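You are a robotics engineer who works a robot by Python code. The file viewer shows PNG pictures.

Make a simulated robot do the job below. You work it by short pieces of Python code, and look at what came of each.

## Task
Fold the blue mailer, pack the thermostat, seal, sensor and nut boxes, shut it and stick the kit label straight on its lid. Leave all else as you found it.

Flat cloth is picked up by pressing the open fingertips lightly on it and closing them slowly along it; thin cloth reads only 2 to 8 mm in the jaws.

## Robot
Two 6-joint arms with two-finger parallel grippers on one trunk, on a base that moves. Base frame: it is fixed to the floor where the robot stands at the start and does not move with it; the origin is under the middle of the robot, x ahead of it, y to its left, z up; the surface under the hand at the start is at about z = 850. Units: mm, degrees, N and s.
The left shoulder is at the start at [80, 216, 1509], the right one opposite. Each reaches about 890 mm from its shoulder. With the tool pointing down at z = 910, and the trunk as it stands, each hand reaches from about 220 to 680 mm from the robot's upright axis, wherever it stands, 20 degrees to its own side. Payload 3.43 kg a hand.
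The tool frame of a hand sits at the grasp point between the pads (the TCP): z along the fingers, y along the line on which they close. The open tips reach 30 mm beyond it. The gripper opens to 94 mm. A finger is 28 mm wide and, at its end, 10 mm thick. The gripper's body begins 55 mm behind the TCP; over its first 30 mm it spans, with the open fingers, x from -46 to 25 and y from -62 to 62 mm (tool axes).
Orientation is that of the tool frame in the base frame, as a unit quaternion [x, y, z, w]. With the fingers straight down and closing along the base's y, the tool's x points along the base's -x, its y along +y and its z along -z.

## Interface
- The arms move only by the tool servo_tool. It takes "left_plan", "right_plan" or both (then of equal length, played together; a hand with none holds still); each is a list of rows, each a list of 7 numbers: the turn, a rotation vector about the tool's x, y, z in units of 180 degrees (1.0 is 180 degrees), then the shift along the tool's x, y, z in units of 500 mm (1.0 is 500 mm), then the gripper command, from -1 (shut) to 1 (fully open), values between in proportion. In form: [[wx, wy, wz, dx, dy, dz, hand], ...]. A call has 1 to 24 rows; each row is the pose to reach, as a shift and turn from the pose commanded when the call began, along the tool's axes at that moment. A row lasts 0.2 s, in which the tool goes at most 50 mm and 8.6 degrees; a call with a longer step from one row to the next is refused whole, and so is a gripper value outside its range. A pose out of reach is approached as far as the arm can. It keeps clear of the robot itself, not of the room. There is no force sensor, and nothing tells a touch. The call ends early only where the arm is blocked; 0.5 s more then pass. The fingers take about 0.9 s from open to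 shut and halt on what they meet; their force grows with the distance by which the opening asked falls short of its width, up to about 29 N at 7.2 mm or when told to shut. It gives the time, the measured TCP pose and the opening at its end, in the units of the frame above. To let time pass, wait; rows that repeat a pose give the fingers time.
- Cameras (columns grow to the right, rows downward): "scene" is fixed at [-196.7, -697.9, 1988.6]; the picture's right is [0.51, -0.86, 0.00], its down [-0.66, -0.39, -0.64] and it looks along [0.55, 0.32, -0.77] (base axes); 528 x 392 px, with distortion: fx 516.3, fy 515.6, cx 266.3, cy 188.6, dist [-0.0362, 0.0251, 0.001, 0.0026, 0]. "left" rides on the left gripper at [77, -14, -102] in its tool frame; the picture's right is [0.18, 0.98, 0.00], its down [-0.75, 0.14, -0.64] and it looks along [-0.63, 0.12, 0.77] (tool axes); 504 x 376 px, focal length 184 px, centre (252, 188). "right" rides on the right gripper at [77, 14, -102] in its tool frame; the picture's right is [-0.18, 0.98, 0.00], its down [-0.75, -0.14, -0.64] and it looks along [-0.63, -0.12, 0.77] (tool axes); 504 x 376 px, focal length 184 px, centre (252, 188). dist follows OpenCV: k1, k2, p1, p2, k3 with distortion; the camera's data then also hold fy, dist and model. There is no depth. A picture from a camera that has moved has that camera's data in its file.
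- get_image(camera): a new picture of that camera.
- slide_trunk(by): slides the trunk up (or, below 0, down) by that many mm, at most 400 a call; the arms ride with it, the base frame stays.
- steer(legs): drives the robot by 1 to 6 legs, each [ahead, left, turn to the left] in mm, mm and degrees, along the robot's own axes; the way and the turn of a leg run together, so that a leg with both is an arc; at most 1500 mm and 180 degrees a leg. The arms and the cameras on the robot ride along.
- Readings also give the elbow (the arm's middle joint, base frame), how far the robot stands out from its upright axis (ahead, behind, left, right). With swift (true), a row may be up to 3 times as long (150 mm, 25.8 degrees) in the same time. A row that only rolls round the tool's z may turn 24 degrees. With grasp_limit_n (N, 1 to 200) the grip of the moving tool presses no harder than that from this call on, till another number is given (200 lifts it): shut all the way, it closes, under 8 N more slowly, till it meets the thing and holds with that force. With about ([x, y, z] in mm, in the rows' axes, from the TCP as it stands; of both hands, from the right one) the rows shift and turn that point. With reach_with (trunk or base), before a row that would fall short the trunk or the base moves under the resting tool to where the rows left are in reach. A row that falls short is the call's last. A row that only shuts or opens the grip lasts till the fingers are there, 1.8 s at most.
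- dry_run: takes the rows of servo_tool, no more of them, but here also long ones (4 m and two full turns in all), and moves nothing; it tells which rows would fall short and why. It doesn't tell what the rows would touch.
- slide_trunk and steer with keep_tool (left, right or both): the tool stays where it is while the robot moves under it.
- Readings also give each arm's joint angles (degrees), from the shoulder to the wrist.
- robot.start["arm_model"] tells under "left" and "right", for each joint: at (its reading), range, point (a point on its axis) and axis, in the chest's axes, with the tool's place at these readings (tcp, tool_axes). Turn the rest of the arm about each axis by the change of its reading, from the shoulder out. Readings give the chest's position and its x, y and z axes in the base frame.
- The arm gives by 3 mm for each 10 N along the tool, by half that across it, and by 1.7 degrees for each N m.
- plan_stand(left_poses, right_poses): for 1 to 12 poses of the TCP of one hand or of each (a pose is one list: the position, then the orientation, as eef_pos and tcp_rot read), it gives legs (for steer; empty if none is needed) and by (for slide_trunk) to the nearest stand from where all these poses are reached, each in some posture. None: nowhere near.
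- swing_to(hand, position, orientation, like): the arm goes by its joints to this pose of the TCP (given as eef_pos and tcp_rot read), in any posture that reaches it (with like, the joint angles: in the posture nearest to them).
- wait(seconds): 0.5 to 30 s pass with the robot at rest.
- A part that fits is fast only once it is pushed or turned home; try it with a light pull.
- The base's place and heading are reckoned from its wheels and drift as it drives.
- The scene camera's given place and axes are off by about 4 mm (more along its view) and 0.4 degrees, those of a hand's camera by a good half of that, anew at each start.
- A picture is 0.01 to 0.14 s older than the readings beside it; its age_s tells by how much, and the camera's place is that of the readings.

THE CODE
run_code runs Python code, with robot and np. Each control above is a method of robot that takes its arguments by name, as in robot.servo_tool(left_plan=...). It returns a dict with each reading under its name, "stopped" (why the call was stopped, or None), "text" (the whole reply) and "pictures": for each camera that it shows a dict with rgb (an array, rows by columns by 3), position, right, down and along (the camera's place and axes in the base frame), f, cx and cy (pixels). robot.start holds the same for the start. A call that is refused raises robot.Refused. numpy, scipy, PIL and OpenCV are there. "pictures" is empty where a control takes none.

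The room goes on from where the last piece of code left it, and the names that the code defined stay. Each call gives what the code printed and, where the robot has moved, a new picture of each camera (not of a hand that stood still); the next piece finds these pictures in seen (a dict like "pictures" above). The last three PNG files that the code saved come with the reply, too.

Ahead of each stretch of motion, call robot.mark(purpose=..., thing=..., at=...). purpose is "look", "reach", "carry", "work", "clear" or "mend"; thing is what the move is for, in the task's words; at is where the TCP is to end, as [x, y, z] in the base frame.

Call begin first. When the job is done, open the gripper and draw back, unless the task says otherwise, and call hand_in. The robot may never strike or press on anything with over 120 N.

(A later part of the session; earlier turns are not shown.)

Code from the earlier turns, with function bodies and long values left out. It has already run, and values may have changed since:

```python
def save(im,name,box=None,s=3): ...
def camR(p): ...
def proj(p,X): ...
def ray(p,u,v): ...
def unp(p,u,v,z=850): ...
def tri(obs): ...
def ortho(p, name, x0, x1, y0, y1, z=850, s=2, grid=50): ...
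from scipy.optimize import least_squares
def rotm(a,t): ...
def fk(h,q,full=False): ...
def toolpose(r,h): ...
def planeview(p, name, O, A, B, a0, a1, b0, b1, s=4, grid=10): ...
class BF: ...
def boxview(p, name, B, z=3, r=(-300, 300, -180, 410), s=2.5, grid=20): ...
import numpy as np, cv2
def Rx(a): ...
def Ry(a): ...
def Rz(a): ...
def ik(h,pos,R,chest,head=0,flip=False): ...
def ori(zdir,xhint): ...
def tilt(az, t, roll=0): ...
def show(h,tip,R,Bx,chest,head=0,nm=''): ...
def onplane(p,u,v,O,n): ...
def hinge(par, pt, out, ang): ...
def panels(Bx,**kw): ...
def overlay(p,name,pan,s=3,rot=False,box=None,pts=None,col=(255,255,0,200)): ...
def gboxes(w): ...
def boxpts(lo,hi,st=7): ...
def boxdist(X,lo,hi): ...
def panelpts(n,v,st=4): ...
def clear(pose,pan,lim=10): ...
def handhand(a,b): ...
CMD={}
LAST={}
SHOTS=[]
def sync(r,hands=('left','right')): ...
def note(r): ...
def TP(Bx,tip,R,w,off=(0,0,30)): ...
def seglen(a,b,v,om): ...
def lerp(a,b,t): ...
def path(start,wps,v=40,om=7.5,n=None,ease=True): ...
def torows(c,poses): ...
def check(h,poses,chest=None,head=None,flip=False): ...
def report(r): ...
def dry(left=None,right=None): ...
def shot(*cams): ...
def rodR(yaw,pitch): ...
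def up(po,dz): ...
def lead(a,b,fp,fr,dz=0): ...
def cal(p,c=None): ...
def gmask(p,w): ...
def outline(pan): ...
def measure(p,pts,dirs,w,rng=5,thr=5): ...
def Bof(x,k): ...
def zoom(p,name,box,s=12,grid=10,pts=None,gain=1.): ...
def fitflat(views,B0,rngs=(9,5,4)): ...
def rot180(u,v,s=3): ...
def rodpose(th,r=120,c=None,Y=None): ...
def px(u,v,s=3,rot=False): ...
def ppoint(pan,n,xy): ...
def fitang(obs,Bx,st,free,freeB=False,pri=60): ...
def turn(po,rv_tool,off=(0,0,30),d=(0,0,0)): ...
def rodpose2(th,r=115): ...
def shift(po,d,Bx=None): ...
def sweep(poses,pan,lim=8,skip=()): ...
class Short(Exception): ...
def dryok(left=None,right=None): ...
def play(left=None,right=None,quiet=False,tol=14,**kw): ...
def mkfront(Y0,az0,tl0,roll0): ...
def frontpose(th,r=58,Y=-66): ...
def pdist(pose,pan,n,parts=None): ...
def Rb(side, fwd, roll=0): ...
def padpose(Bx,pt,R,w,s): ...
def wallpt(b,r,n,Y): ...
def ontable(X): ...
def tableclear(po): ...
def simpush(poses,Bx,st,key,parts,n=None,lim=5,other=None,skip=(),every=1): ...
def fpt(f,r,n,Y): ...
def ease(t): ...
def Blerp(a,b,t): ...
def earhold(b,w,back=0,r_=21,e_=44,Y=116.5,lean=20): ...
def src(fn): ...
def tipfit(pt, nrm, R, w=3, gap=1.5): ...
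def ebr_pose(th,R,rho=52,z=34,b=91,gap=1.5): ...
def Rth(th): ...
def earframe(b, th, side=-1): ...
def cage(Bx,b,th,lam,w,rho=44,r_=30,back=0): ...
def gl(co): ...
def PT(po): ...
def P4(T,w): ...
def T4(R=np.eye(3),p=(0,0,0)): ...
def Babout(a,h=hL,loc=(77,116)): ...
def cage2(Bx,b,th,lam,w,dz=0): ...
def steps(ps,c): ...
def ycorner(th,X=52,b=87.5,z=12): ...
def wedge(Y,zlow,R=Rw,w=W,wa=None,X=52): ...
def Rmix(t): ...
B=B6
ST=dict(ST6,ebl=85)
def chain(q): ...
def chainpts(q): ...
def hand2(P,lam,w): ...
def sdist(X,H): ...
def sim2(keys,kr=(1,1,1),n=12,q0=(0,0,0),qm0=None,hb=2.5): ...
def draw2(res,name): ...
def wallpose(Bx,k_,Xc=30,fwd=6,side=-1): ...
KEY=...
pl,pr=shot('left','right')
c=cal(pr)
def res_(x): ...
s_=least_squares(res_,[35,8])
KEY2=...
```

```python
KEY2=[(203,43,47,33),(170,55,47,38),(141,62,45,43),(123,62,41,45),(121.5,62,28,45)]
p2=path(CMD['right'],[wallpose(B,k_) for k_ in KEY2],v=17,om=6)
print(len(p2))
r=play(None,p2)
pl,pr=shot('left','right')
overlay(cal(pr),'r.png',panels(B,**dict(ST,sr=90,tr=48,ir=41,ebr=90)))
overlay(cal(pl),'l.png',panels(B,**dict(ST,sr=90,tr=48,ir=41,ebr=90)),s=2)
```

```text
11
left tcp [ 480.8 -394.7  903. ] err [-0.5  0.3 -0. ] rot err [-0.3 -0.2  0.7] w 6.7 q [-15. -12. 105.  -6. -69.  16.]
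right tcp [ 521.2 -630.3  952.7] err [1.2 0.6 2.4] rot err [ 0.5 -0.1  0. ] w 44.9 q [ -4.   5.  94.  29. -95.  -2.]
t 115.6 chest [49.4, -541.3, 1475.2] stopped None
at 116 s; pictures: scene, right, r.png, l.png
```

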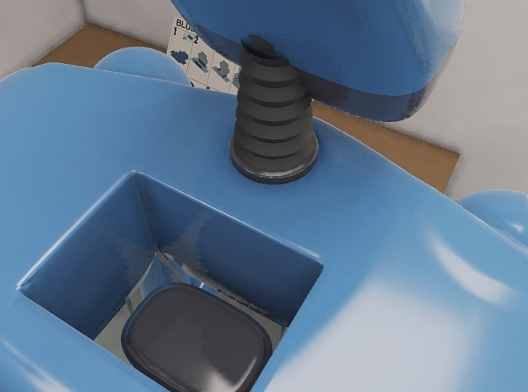

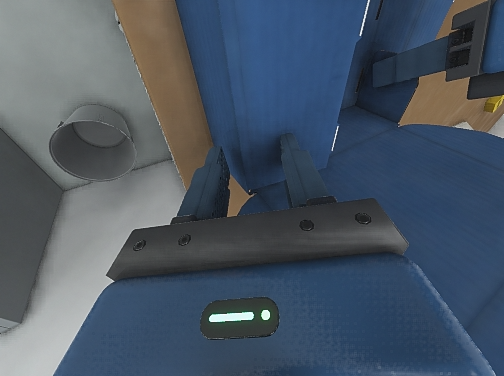

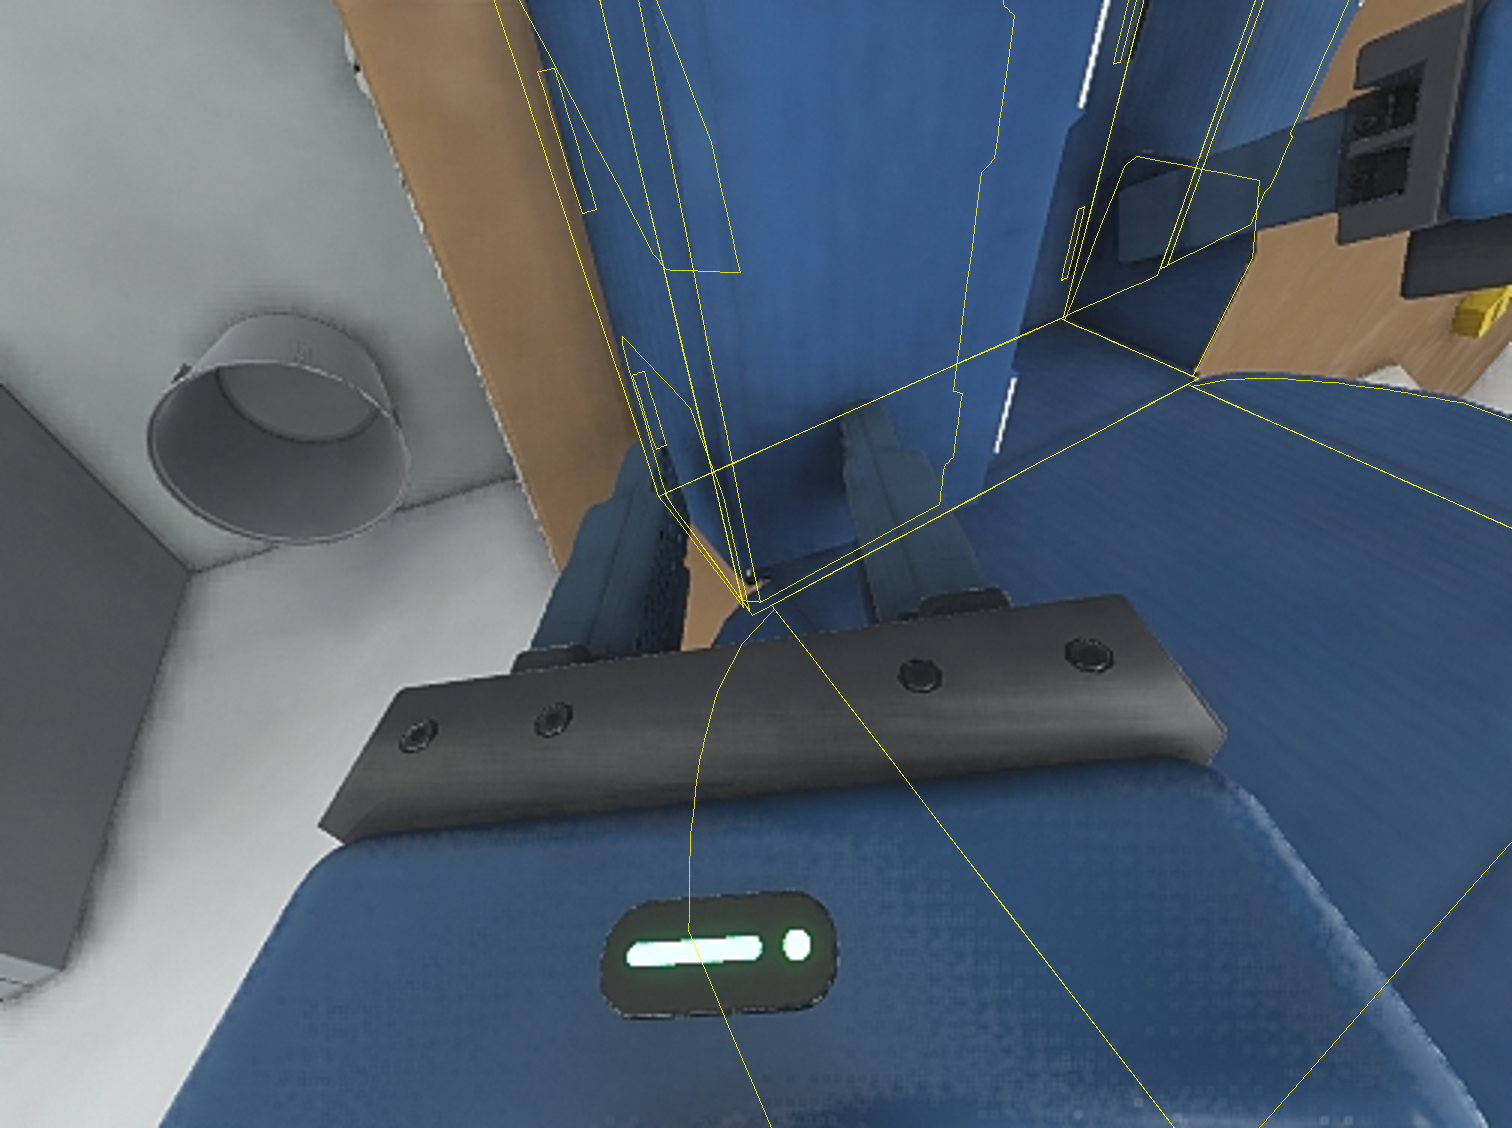

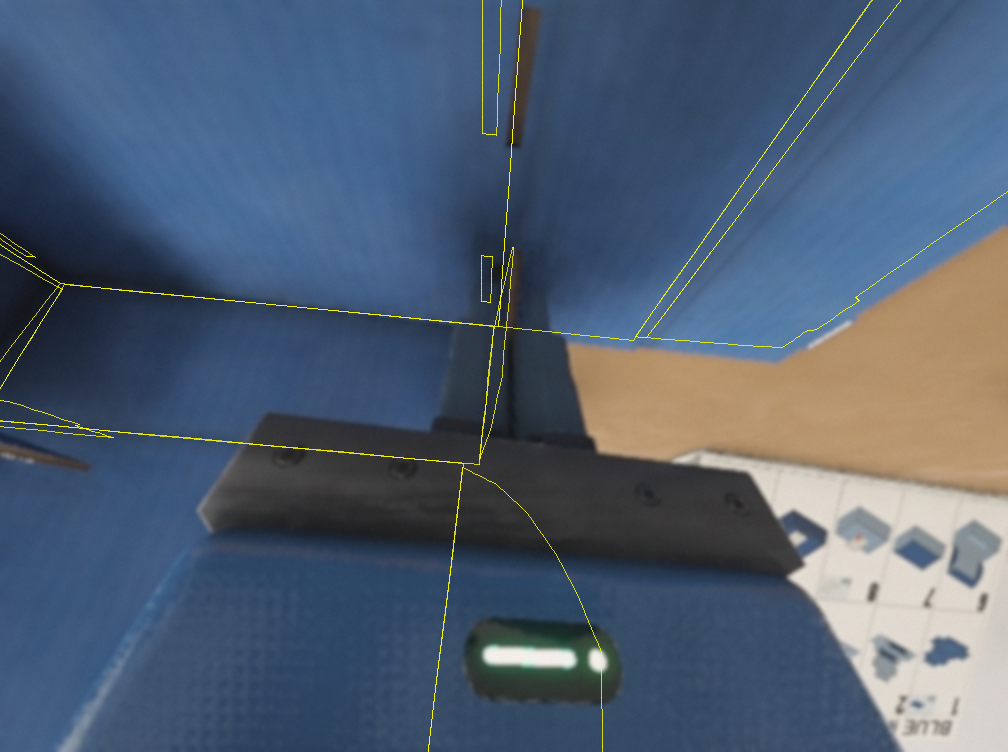

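```python
obs=[(pl,'base',(-56,111.5,1.5),px(531,8,2)),(pl,'base',(-25,111.5,1.5),px(514,146,2)),(pl,'il',(73,-70.5),px(778,363,2)),(pl,'ir',(73,70.5),px(90,467,2)),
(pr,'b',(0,116),px(1064,318)),(pr,'b',(75,116),px(1196,378)),(pr,'b',(75,-116),px(760,580)),(pr,'ir',(73,70.5),px(985,490)),(pr,'ir',(76.5,52),px(1003,455)),(pr,'ir',(76.5,29),px(1019,377)),(pr,'ir',(76.5,-29),px(1086,108))]
B7,ST7=fitang(obs,B,dict(ST,sr=90,tr=45,ir=35,ebr=90),['b','sr','tr','ir'],freeB=True,pri=20)
overlay(cal(pr),'r.png',panels(B7,**ST7)); zoom(pr,'z.png',(200,120,340,230),s=8,gain=1.8)
cR=toolpose(LAST,'right'); print(B7.b(cR[0]+cR[1]@[0,-22.5,30]).round(1),B7.b(cR[0]+cR[1]@[0,22.5,30]).round(1))
```

```text
{'b': 86.6, 'sr': 92.7, 'tr': 42.7, 'ir': 33.6} [ 472.3 -513.8    4.6] res [ 1.6 -0.4  0.7 -1.  -2.2 -2.8  0.6 -1.1 -0.4  0.5  2.  -0.6 -2.2  1.9 -1.4  3.6 -0.2 -1.8  0.5  0.4  1.   0.5]
[  43.6 -125.3   64.3] [ 39.1 -86.   85.7]
at 116 s; pictures: r.png, z.png
```

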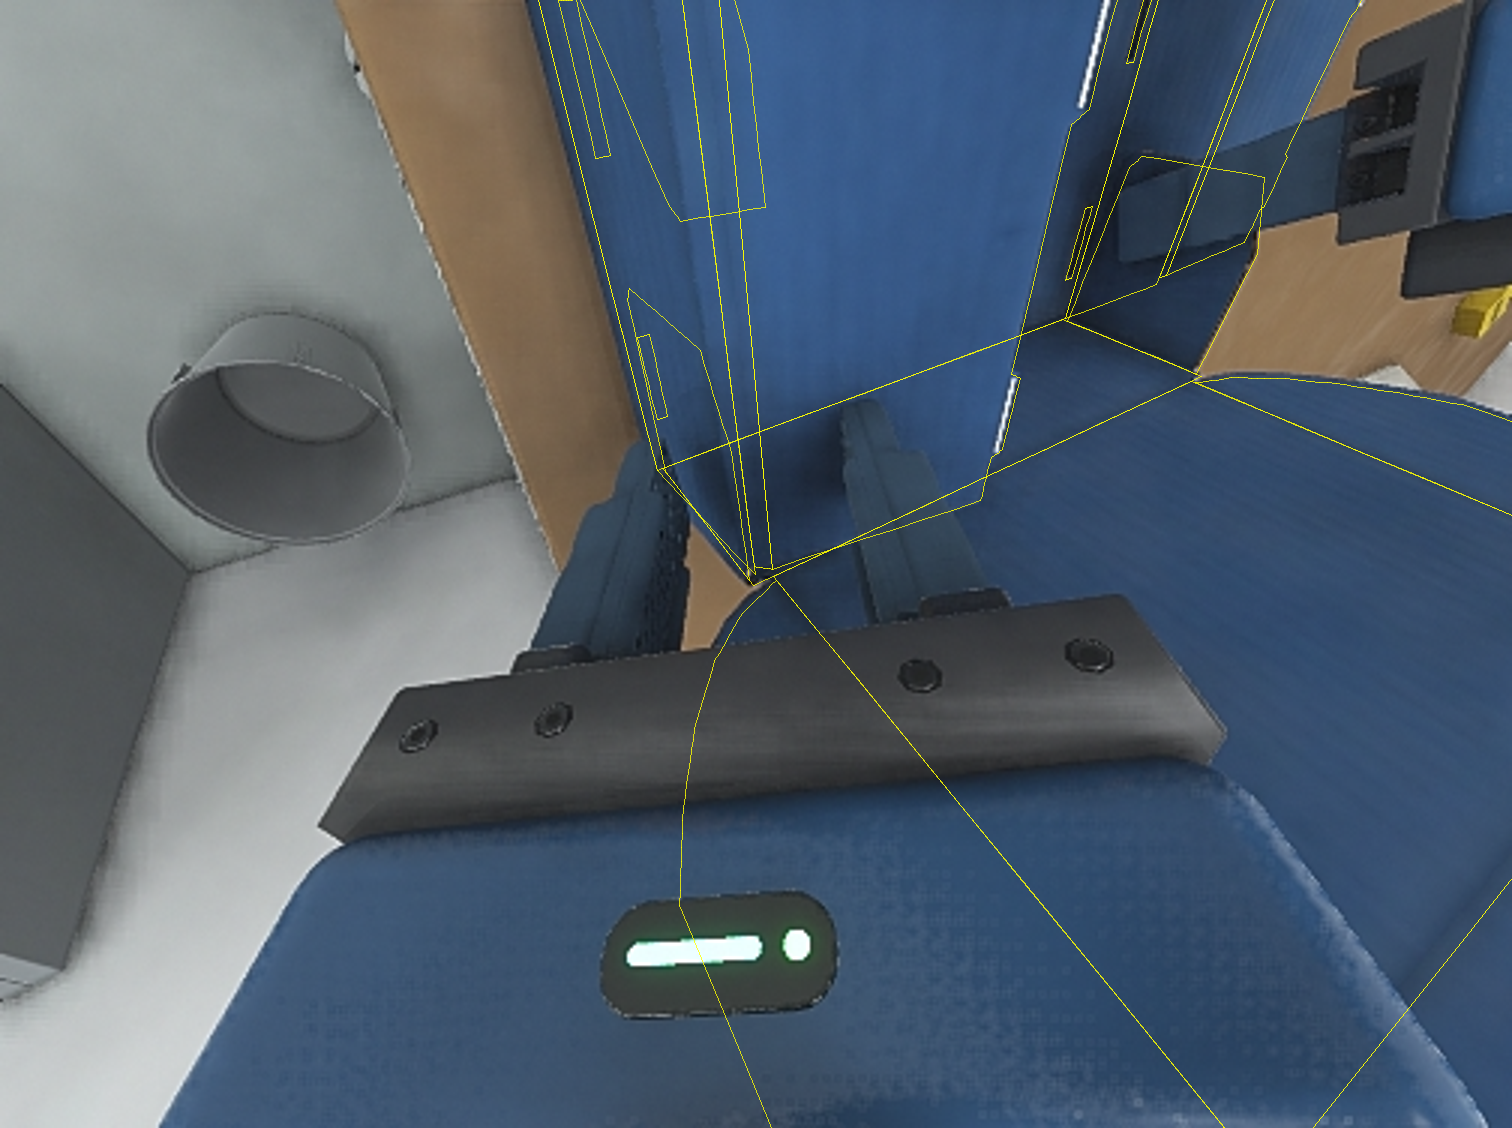

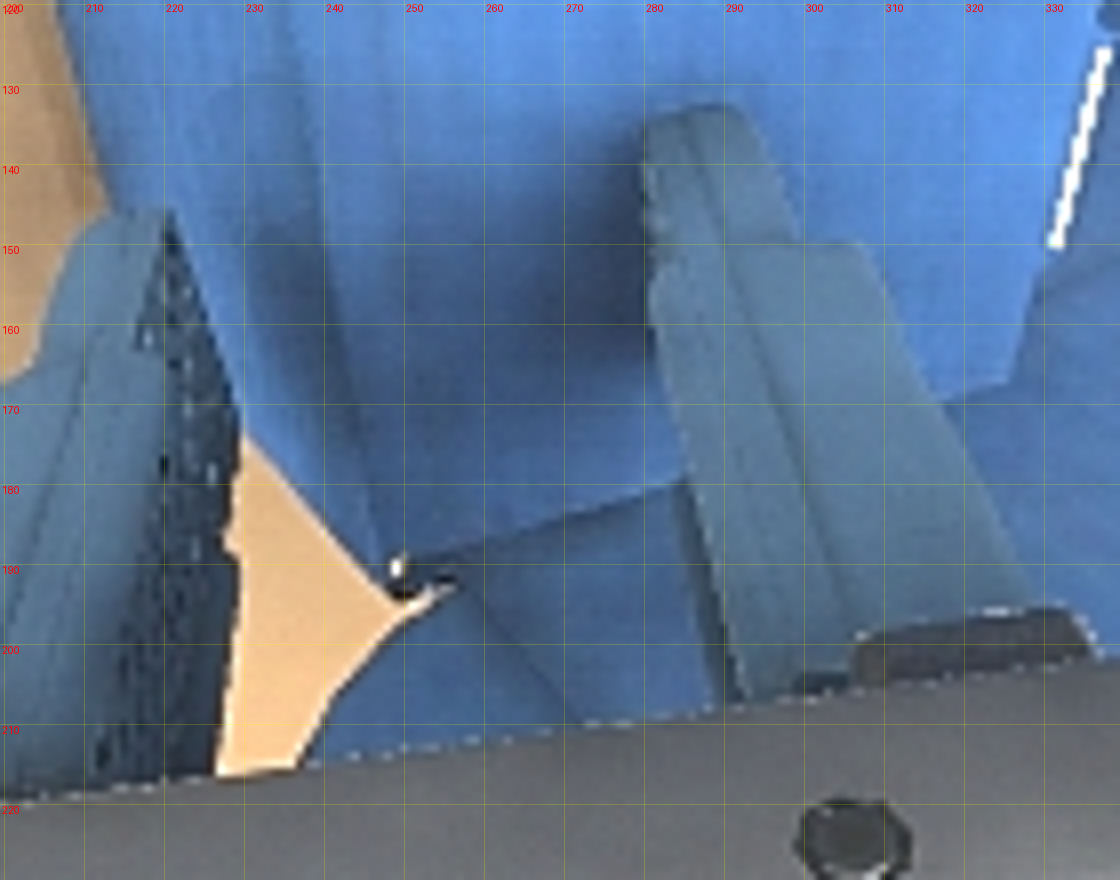

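```python
B=B7; ST=dict(ST7,ebl=88,sr=90)
def rotcrease(po,db,Bx):
    h=Bx.w([77,0,1.2]); Rr=Bx.R@Ry(-db)@Bx.R.T; return (h+Rr@(po[0]-h),Rr@po[1],po[2])
tst=rotcrease(CMD['left'],3,B); print(B.b(tst[0])-B.b(CMD['left'][0]))
K3=[((122.5,59,14,45),10),((121.8,54,3,45),14),((121.5,42,0,44),15)]
p3=path(CMD['right'],[wallpose(B,k_,Xc=43,fwd=f_) for k_,f_ in K3],v=10,om=5)
lp=[rotcrease(CMD['left'],3*ease((i+1)/len(p3)),B) for i in range(len(p3))]
print(len(p3),sweep(p3,panels(B,**dict(ST,b=89.6)),16,skip=('sr','tr','ir','ebr')))
r=play(lp,p3)
ST=dict(ST,b=89.6,tr=70,ir=68,f=84,efr=98)
pl,pr=shot('left','right')
overlay(cal(pr),'r.png',panels(B,**ST))
overlay(cal(pl),'l.png',panels(B,**ST),s=2)
```

```text
[-2.55256468 -0.         -3.13150228]
8 {'body/lid': (1.3, 0), 'body2/lid': (1.3, 0), 'body2/tuck': (5.2, 0), 'body/dr': (-4.7, 0), 'body2/dr': (-4.8, 0), 'wrist/tuck': (15.7, 2)}
time: 117.6
left_eef_pos: [482.4, -392.3, 901.2]
left_tcp_rot: [-0.016, 0.973, 0.0, 0.231]
left_gripper_width: 6.6
left_joint angles: [-15.1, -13.5, 0.0, 104.9, -7.7, -65.7, 18.3]
left_elbow: [84.6, -312.7, 1114.2]
right_eef_pos: [520.8, -610.5, 957.3]
right_tcp_rot: [-0.048, 0.991, 0.043, 0.119]
right_gripper_width: 45.5
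right_joint angles: [-19.9, 1.5, 0.0, 102.8, 0.6, -89.9, 14.7]
right_elbow: [172.0, -743.4, 1114.4]
left joints allow a turn about the tool's z of: [190.0, -150.0]
right joints allow a turn about the tool's z of: [150.0, -180.0]
trunk travel left (down, up): [-808.0, 32.0]
robot x, y, heading: [53.7, -544.0, 0.2]
stands out: [502.0, 348.0, 335.0, 329.0]
chest position: [50.5, -540.8, 1475.2]
chest axes: [[1.0, 0.0042, -0.0003], [-0.0042, 1.0, -0.0003], [0.0003, 0.0003, 1.0]]
stopped in row 8 (right hand): the arm was blocked; the commanded pose is now the measured one
left tcp [ 482.4 -392.3  901.2] err [3.7 2.9 1.3] rot err [-0.7  0.1  1.3] w 6.6 q [-15. -14. 105.  -8. -66.  18.]
right tcp [ 520.8 -610.5  957.3] err [ 5.4 -0.4 34.8] rot err [4.1 1.5 1.5] w 45.5 q [-20.   2. 103.   1. -90.  15.]
t 117.6 chest [50.5, -540.8, 1475.2] stopped stopped in row 8 (right hand): the arm was blocked; the commanded pose is now the measured one
Traceback (most recent call last):
  File "code105", line 10, in <module>
    r=play(lp,p3)
  File "code39", line 26, in play
    print(r['text']); report(r); raise Short('ended early')
                                 ^^^^^^^^^^^^^^^^^^^^^^^^^^
Short: ended early
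at 118 s; pictures: scene, right
```

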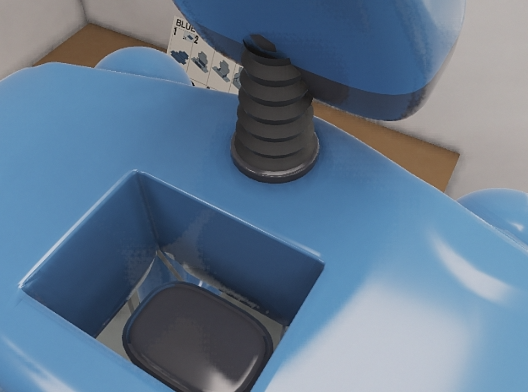

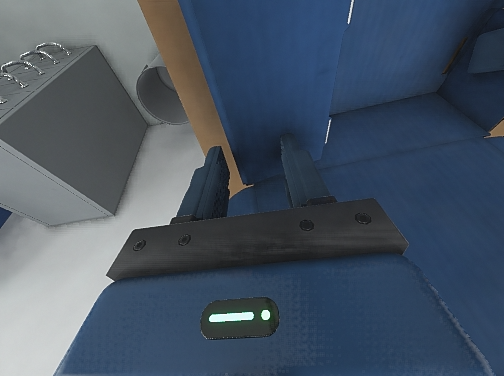

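```python
sync(LAST,['right']); CMD['right']=(CMD['right'][0],CMD['right'][1],45.)
pl,pr=shot('left','right')
print(toolpose(LAST,'left')[0],CMD['left'][0])
save(np.clip(pr['rgb']*1.6,0,255).astype(np.uint8),'r.png'); save(np.clip(pl['rgb']*1.6,0,255).astype(np.uint8),'l.png')
cR=toolpose(LAST,'right'); print(B7.b(cR[0]+cR[1]@[0,-22.5,30]).round(1),B7.b(cR[0]+cR[1]@[0,22.5,30]).round(1))
```

```text
[ 482.4 -392.3  901.2] [ 478.71750668 -395.17105819  899.87350499]
[  48.3 -120.4   75.1] [ 47.2 -75.6  78.4]
at 118 s; pictures: r.png, l.png
```

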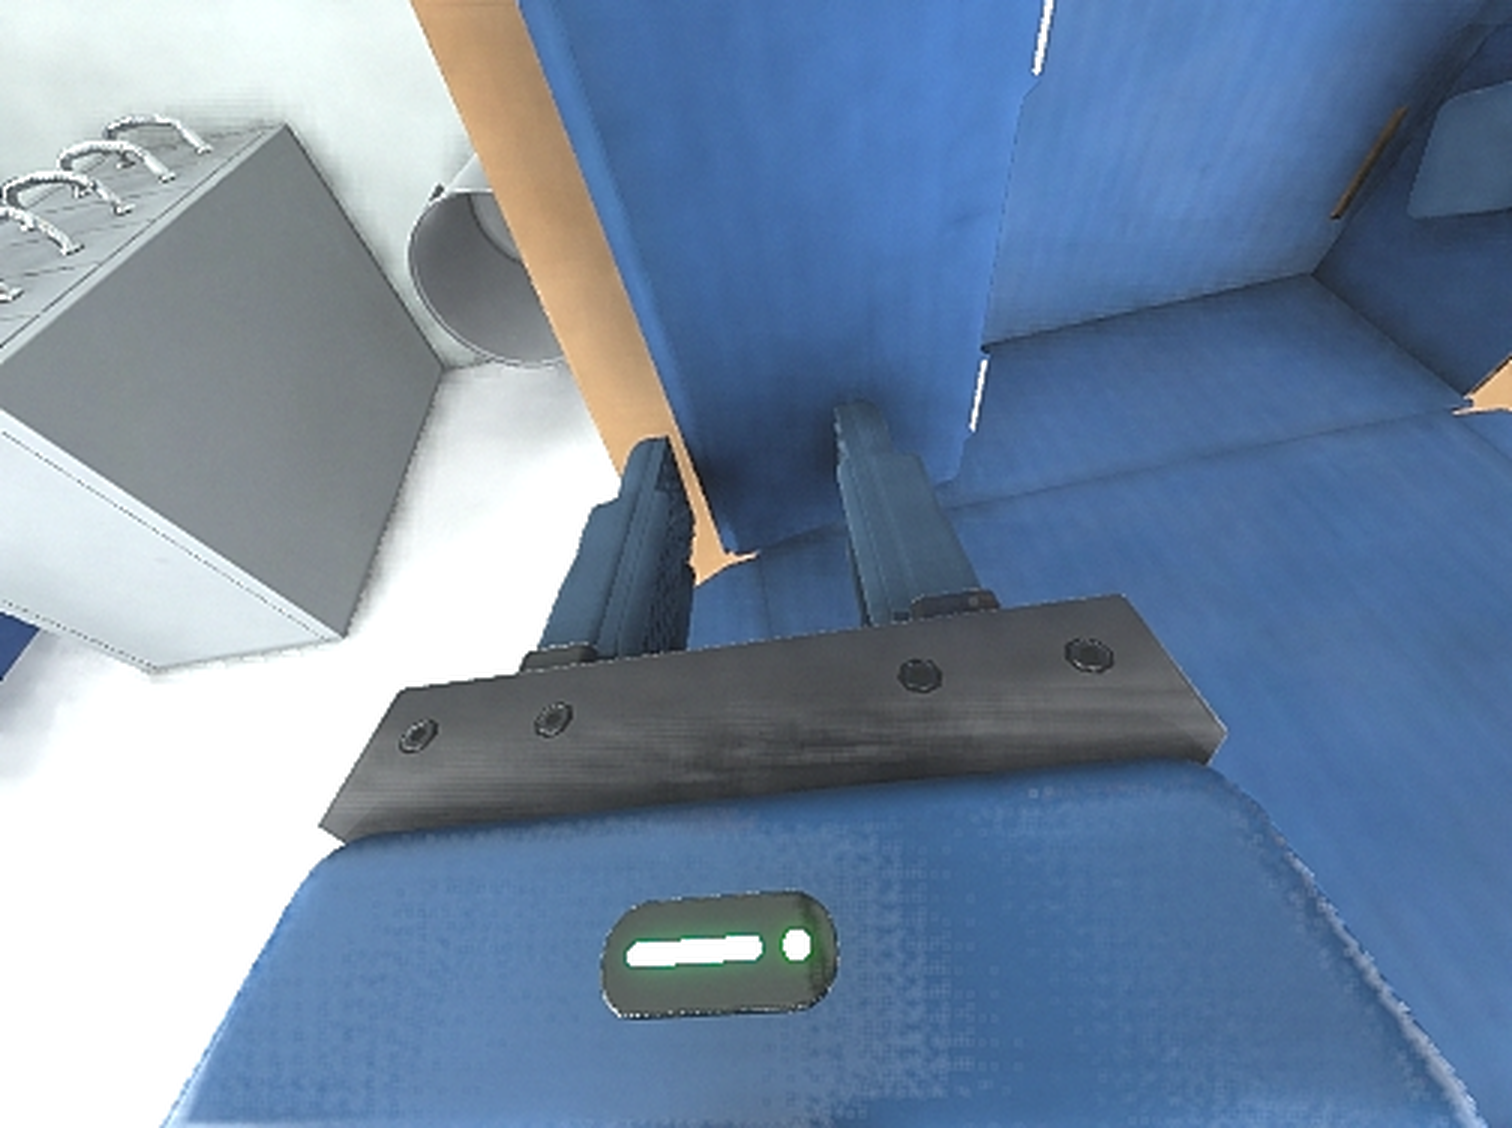

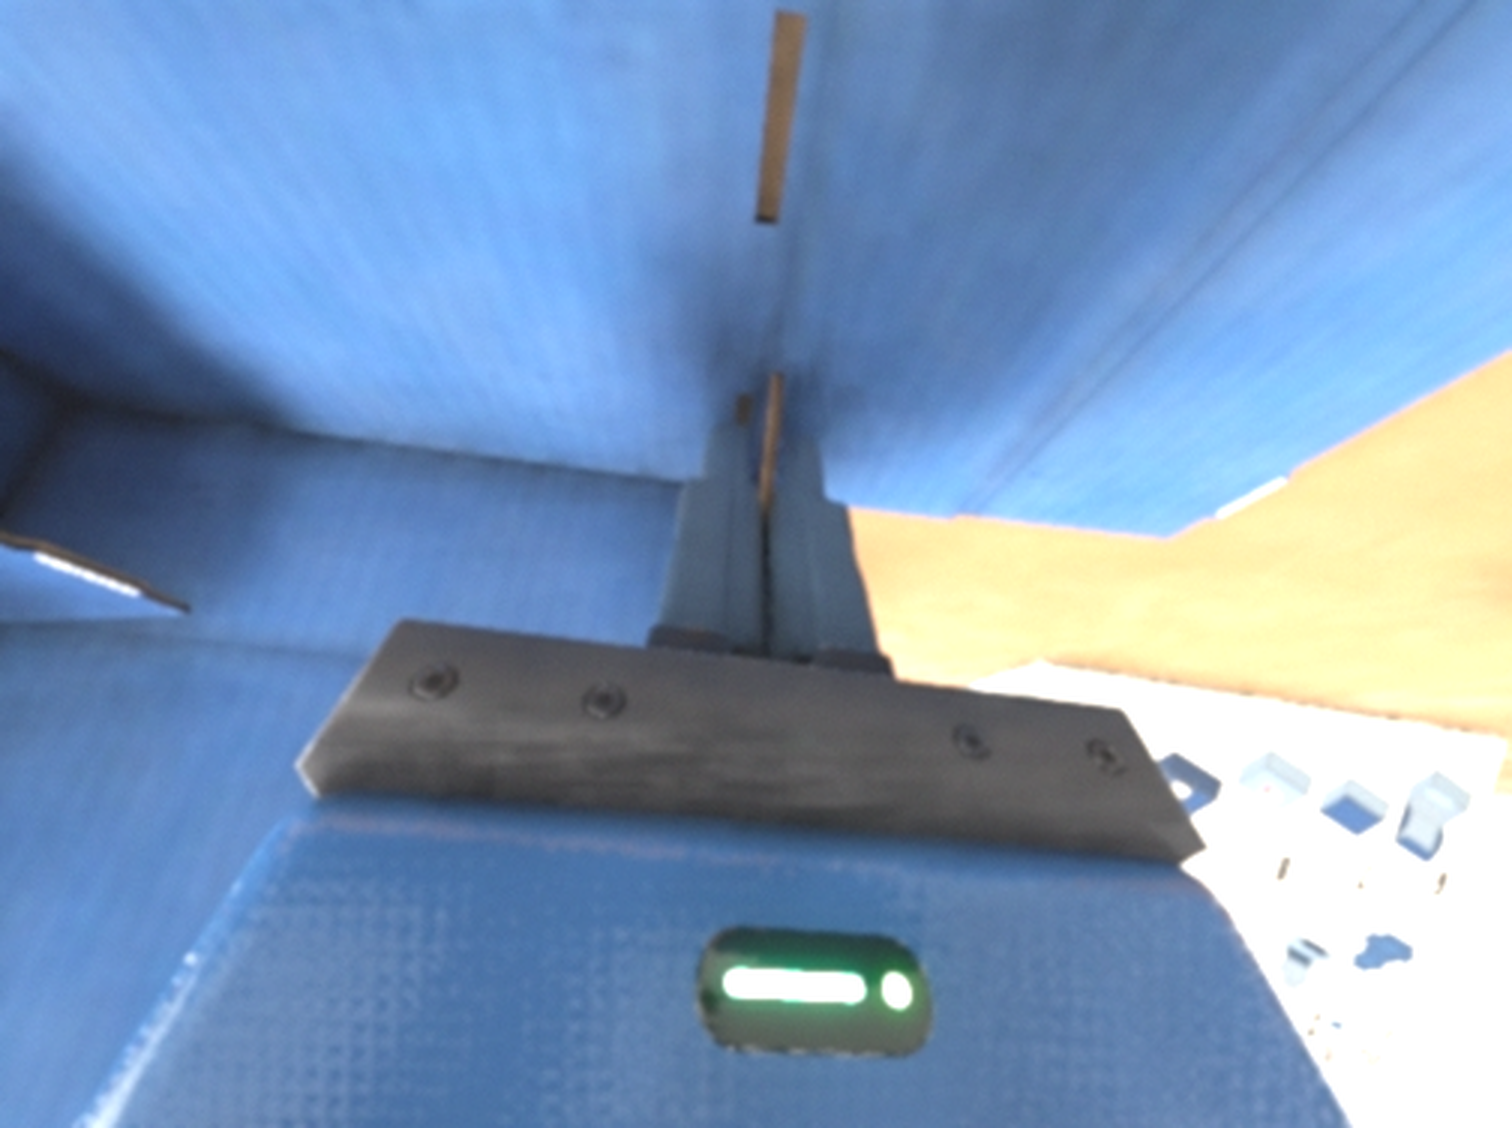

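```python
sync(LAST,['left']); CMD['left']=(CMD['left'][0],CMD['left'][1],0.)
obs=[(pl,'base',(-56,111.5,1.5),px(791,13)),(pl,'base',(-25,111.5,1.5),px(766,221)),(pl,'il',(73,-70.5),px(1170,537)),(pl,'ir',(73,70.5),px(190,608)),(pl,'b',(0,-116),px(65,398)),
(pr,'b',(0,116),px(1313,273)),(pr,'b',(75,116),px(1470,402)),(pr,'ir',(73,70.5),px(958,478)),(pr,'ir',(76.5,52),px(976,433)),(pr,'ir',(76.5,29),px(988,357)),(pr,'ir',(76.5,-29),px(1042,78)),(pr,'sr',(75,77),px(728,552)),(pr,'dr',(0,2),px(758,554))]
B8,ST8=fitang(obs,B,dict(ST,sr=90,tr=50,ir=50,ebr=90,b=89),['b','sr','tr','ir'],freeB=True,pri=20)
overlay(cal(pr),'r.png',panels(B8,**ST8)); overlay(cal(pl),'l.png',panels(B8,**ST8),s=2); zoom(pl,'z.png',(0,80,130,230),s=7,gain=2.6)
```

```text
{'b': 88.4, 'sr': 91.6, 'tr': 47.7, 'ir': 48.5} [ 474.8 -514.3    5.8] res [ 1.1 -0.8  0.7 -0.8 -1.4 -1.5  0.4  0.3  2.1 -0.2 -3.   1.1  0.9  0.7 -0.4  0.  -0.2 -0.9  0.   1.8 -0.1 -1.2  0.1  0.5 -1.6  1. ]
at 118 s; pictures: r.png, l.png, z.png
```

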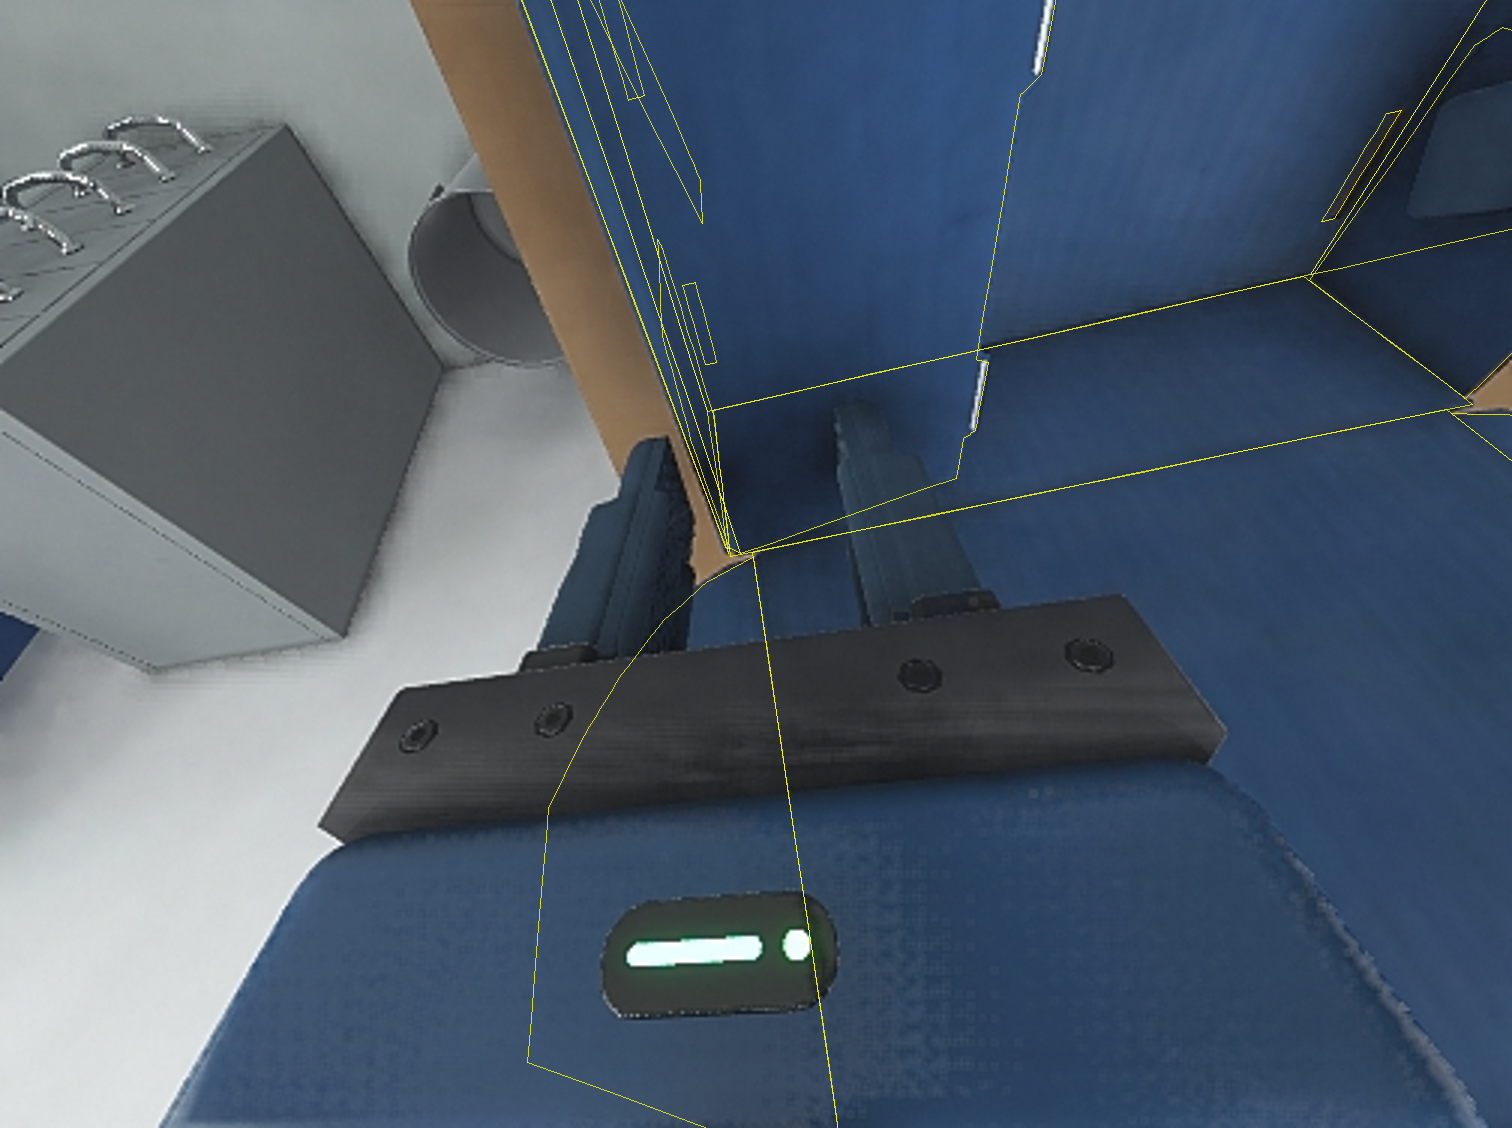

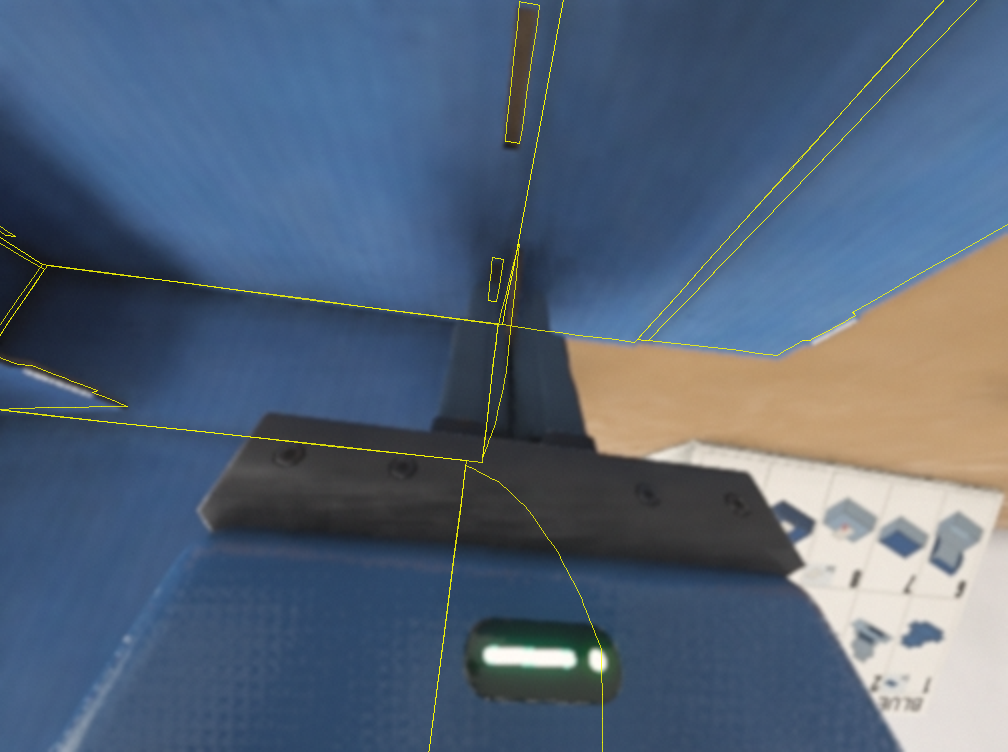

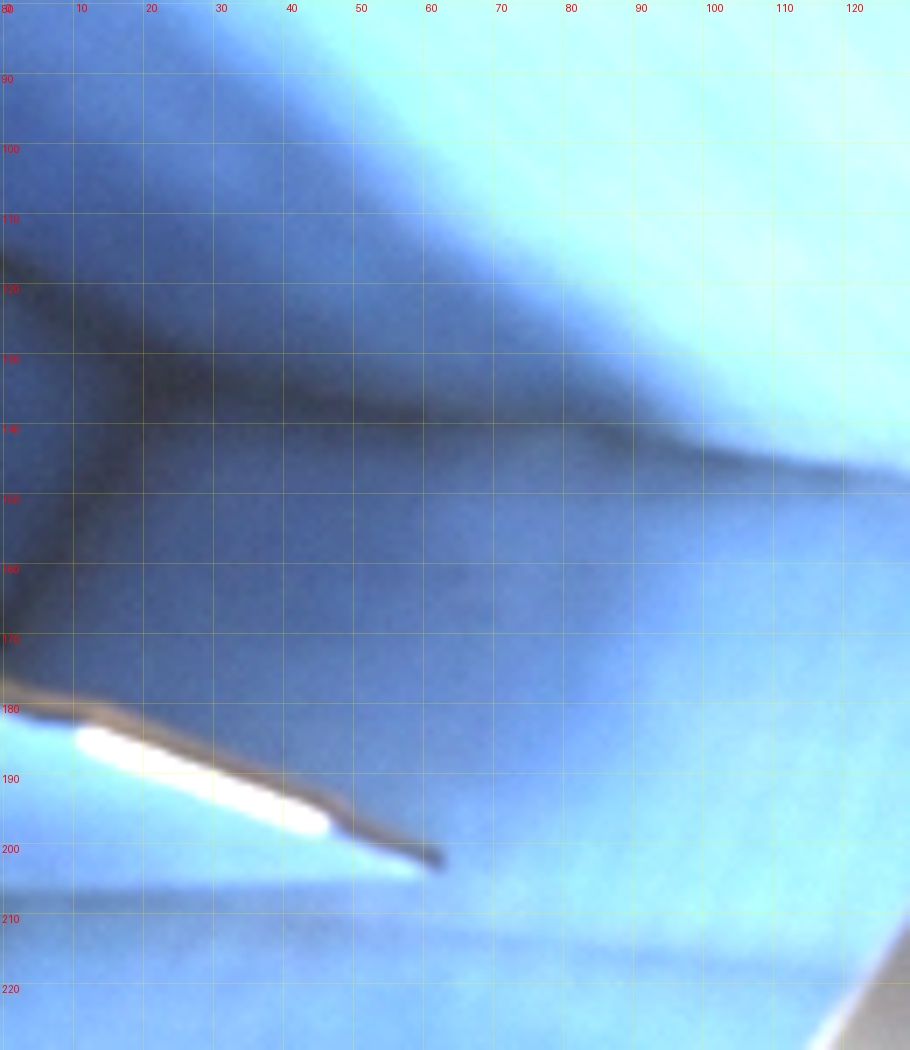

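```python
B=B8; ST=dict(ST8,f=82,efr=103,ebl=87)
w_=[wallpose(B,(127,100,4,45),Xc=38,fwd=16),wallpose(B,(132,135,2,40),Xc=22,fwd=19),wallpose(B,(118,168,0,30),Xc=0,fwd=22)]
p4=path(CMD['right'],w_,v=24,om=6)
print(len(p4),sweep(p4,panels(B,**ST),16,skip=('sr','tr','ir','ebr')),[handhand(p,CMD['left'])[0] for p in p4],dryok(None,p4))
robot.mark(purpose='mend',thing='right front ear of the blue mailer',at=[float(v) for v in p4[-1][0]])
r=play(None,p4)
pl,pr=shot('left','right')
overlay(cal(pr),'r.png',panels(B,**dict(ST,sr=46,tr=30,ir=30,ebr=76)))
```

```text
6 {} [103.2, 108.2, 111.8, 114.2, 115.6, 117.3] (True, 'every row is in reach')
left tcp [ 481.6 -393.8  900.1] err [-0.8 -1.5 -1.1] rot err [-0.1 -0.  -0.2] w 6.6 q [-15. -14. 105.  -8. -66.  18.]
right tcp [ 472.1 -620.7 1044.7] err [-1.9 -2.8 -2.6] rot err [-0.6 -0.4  0.1] w 30.1 q [-26.  -6. 125.  -9. -98.  18.]
t 120.4 chest [49.9, -541.1, 1474.4] stopped None
at 120 s; pictures: scene, right, r.png
```

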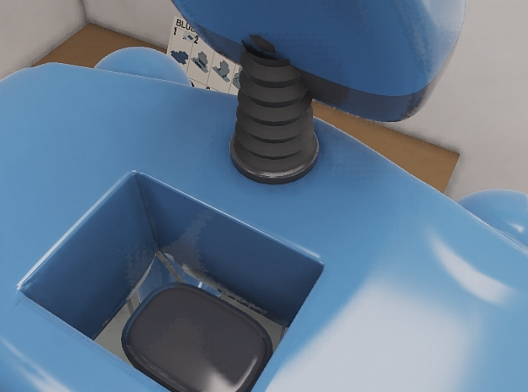

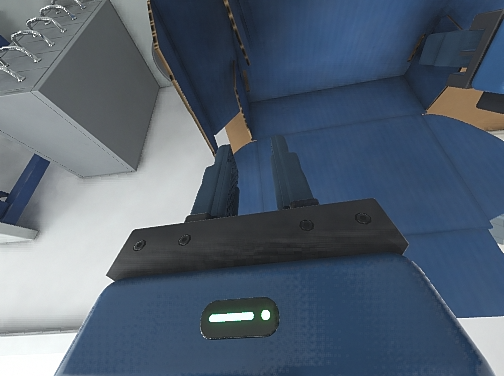

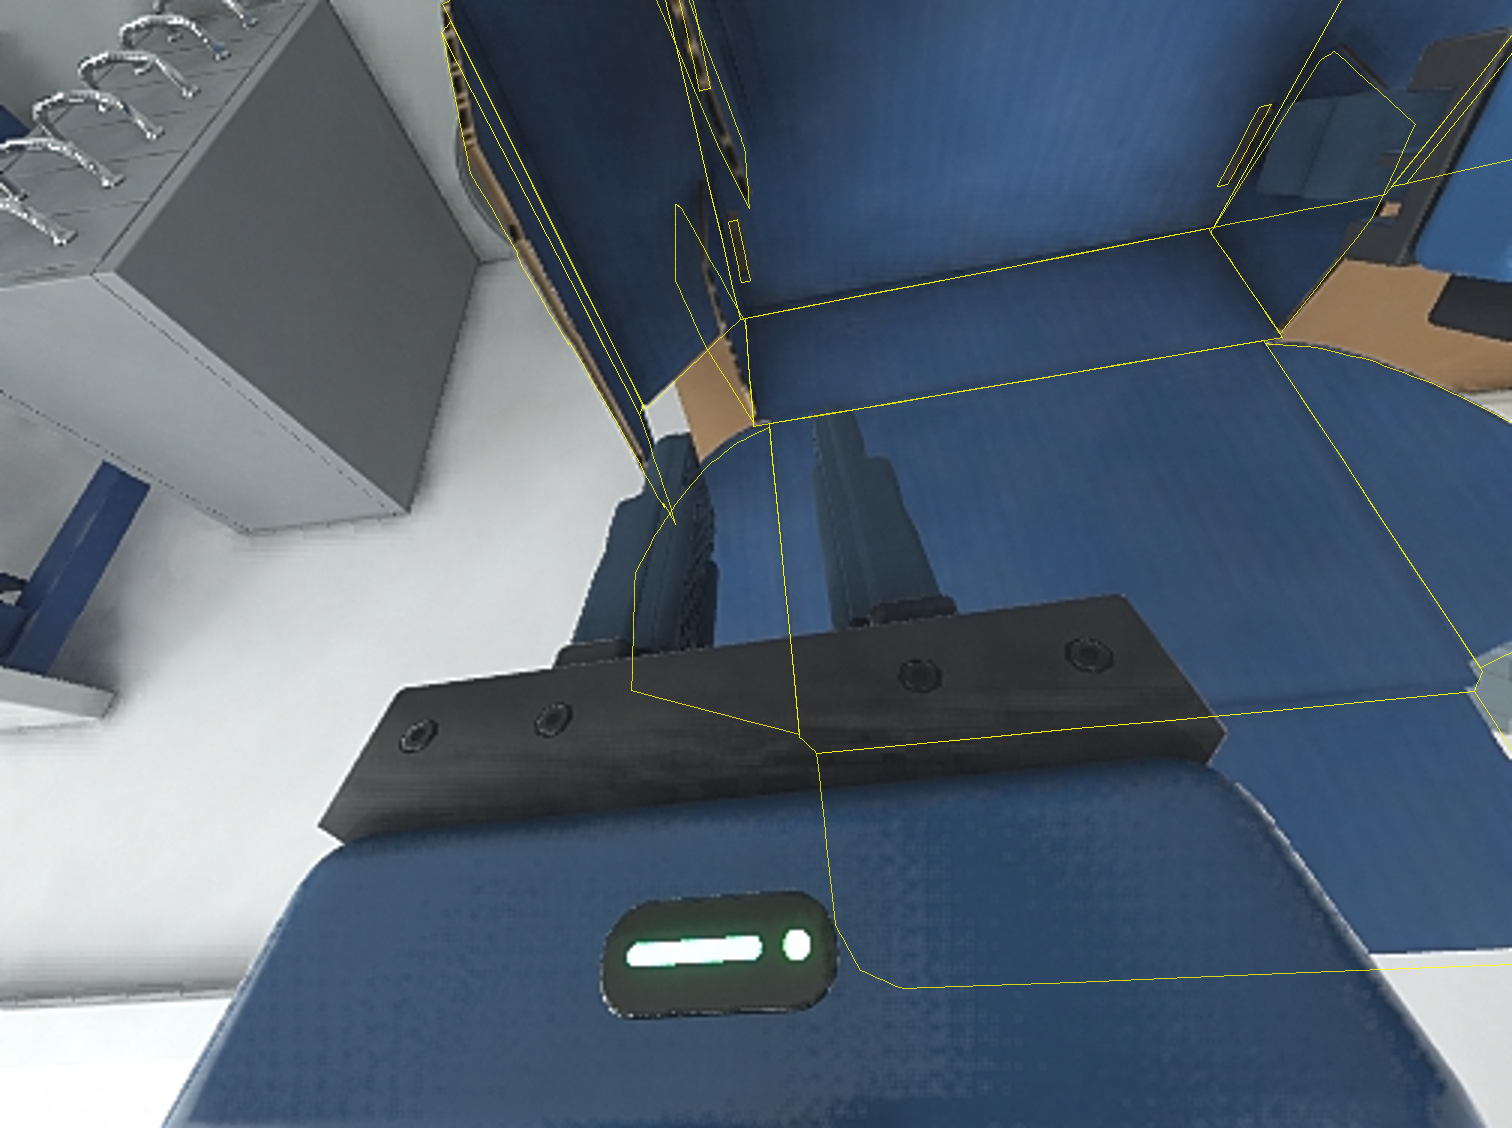

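```python
plj=[s for s in SHOTS if s['cam']=='left'][-2] if isinstance(SHOTS,list) else None
print(type(SHOTS),len(SHOTS))
c=cal(plj)
for th in (85,90,100,110,120):
    pan=panels(B8,**dict(ST8,ebr=th)); q=np.array([proj(c,ppoint(pan,'ebr',(e,3,1.5))) for e in np.linspace(0,60,13)]); print(th,q[0].round(),np.interp(0,q[::-1,0],q[::-1,1]).round(1) if q[-1,0]<q[0,0] else q[-1].round(), q[4].round())
zoom(pr,'z.png',(135,0,295,170),s=7,gain=2.0)
```

```text
<class 'list'> 81
85 [ 23. 135.] 121.6 [ -2. 121.]
90 [ 23. 135.] 120.7 [  0. 121.]
100 [ 23. 135.] 118.3 [  5. 122.]
110 [ 24. 135.] 114.2 [ 10. 123.]
120 [ 24. 135.] 105.0 [ 16. 125.]
at 120 s; pictures: z.png
```

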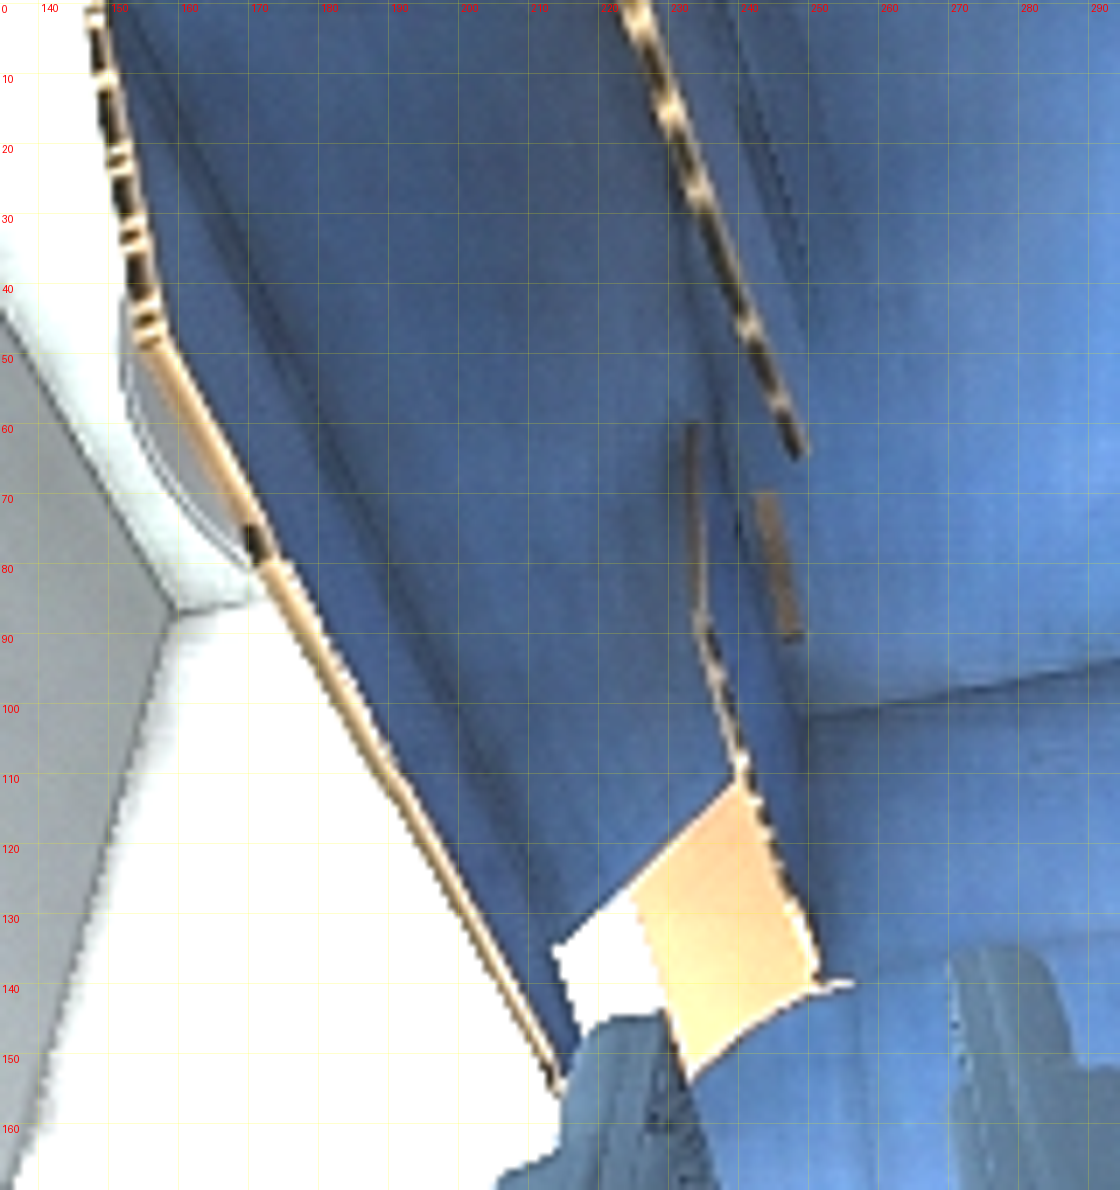

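```python
obs=[(pr,'b',(0,116),px(1211,229)),(pr,'b',(75,116),px(1281,337)),(pr,'b',(75,-116),(251.5,140)),(pr,'b',(0,-116),(249.5,102.5)),(pr,'sr',(75,77),(213.5,135)),(pr,'ir',(73,-70.5),(155.5,49)),(pr,'ir',(76.5,-52),(172.5,80)),
(pr,'efr',(71.5,-57),(249,65)),(pr,'ebr',(71.5,7),(233.5,60)),(pr,'ebr',(71.5,57),(234.5,89)),(pr,'base',(25,-111.5,1.5),(244,70)),(pr,'base',(56,-111.5,1.5),(247.7,91.5))]
B9,ST9=fitang(obs,B,dict(ST,sr=46,tr=27,ir=27,ebr=85,f=80),['b','sr','tr','ir','efr','ebr','f'],freeB=True,pri=10)
overlay(cal(pr),'r.png',panels(B9,**ST9),box=(135,0,295,170),s=6)
```

```text
{'b': 87.1, 'sr': 46.3, 'tr': 29.4, 'ir': 29.8, 'efr': 101.6, 'ebr': 85.2, 'f': 81.7} [ 472.2 -512.6    4.9] res [-0.1 -0.7  0.6  0.7 -0.6  0.4 -1.7  0.8  0.6 -1.2 -0.2 -1.   0.2  1.1 -0.  -0.  -0.1  1.2  0.2 -0.7  0.3  0.5  0.6 -0.1]
at 120 s; pictures: r.png
```

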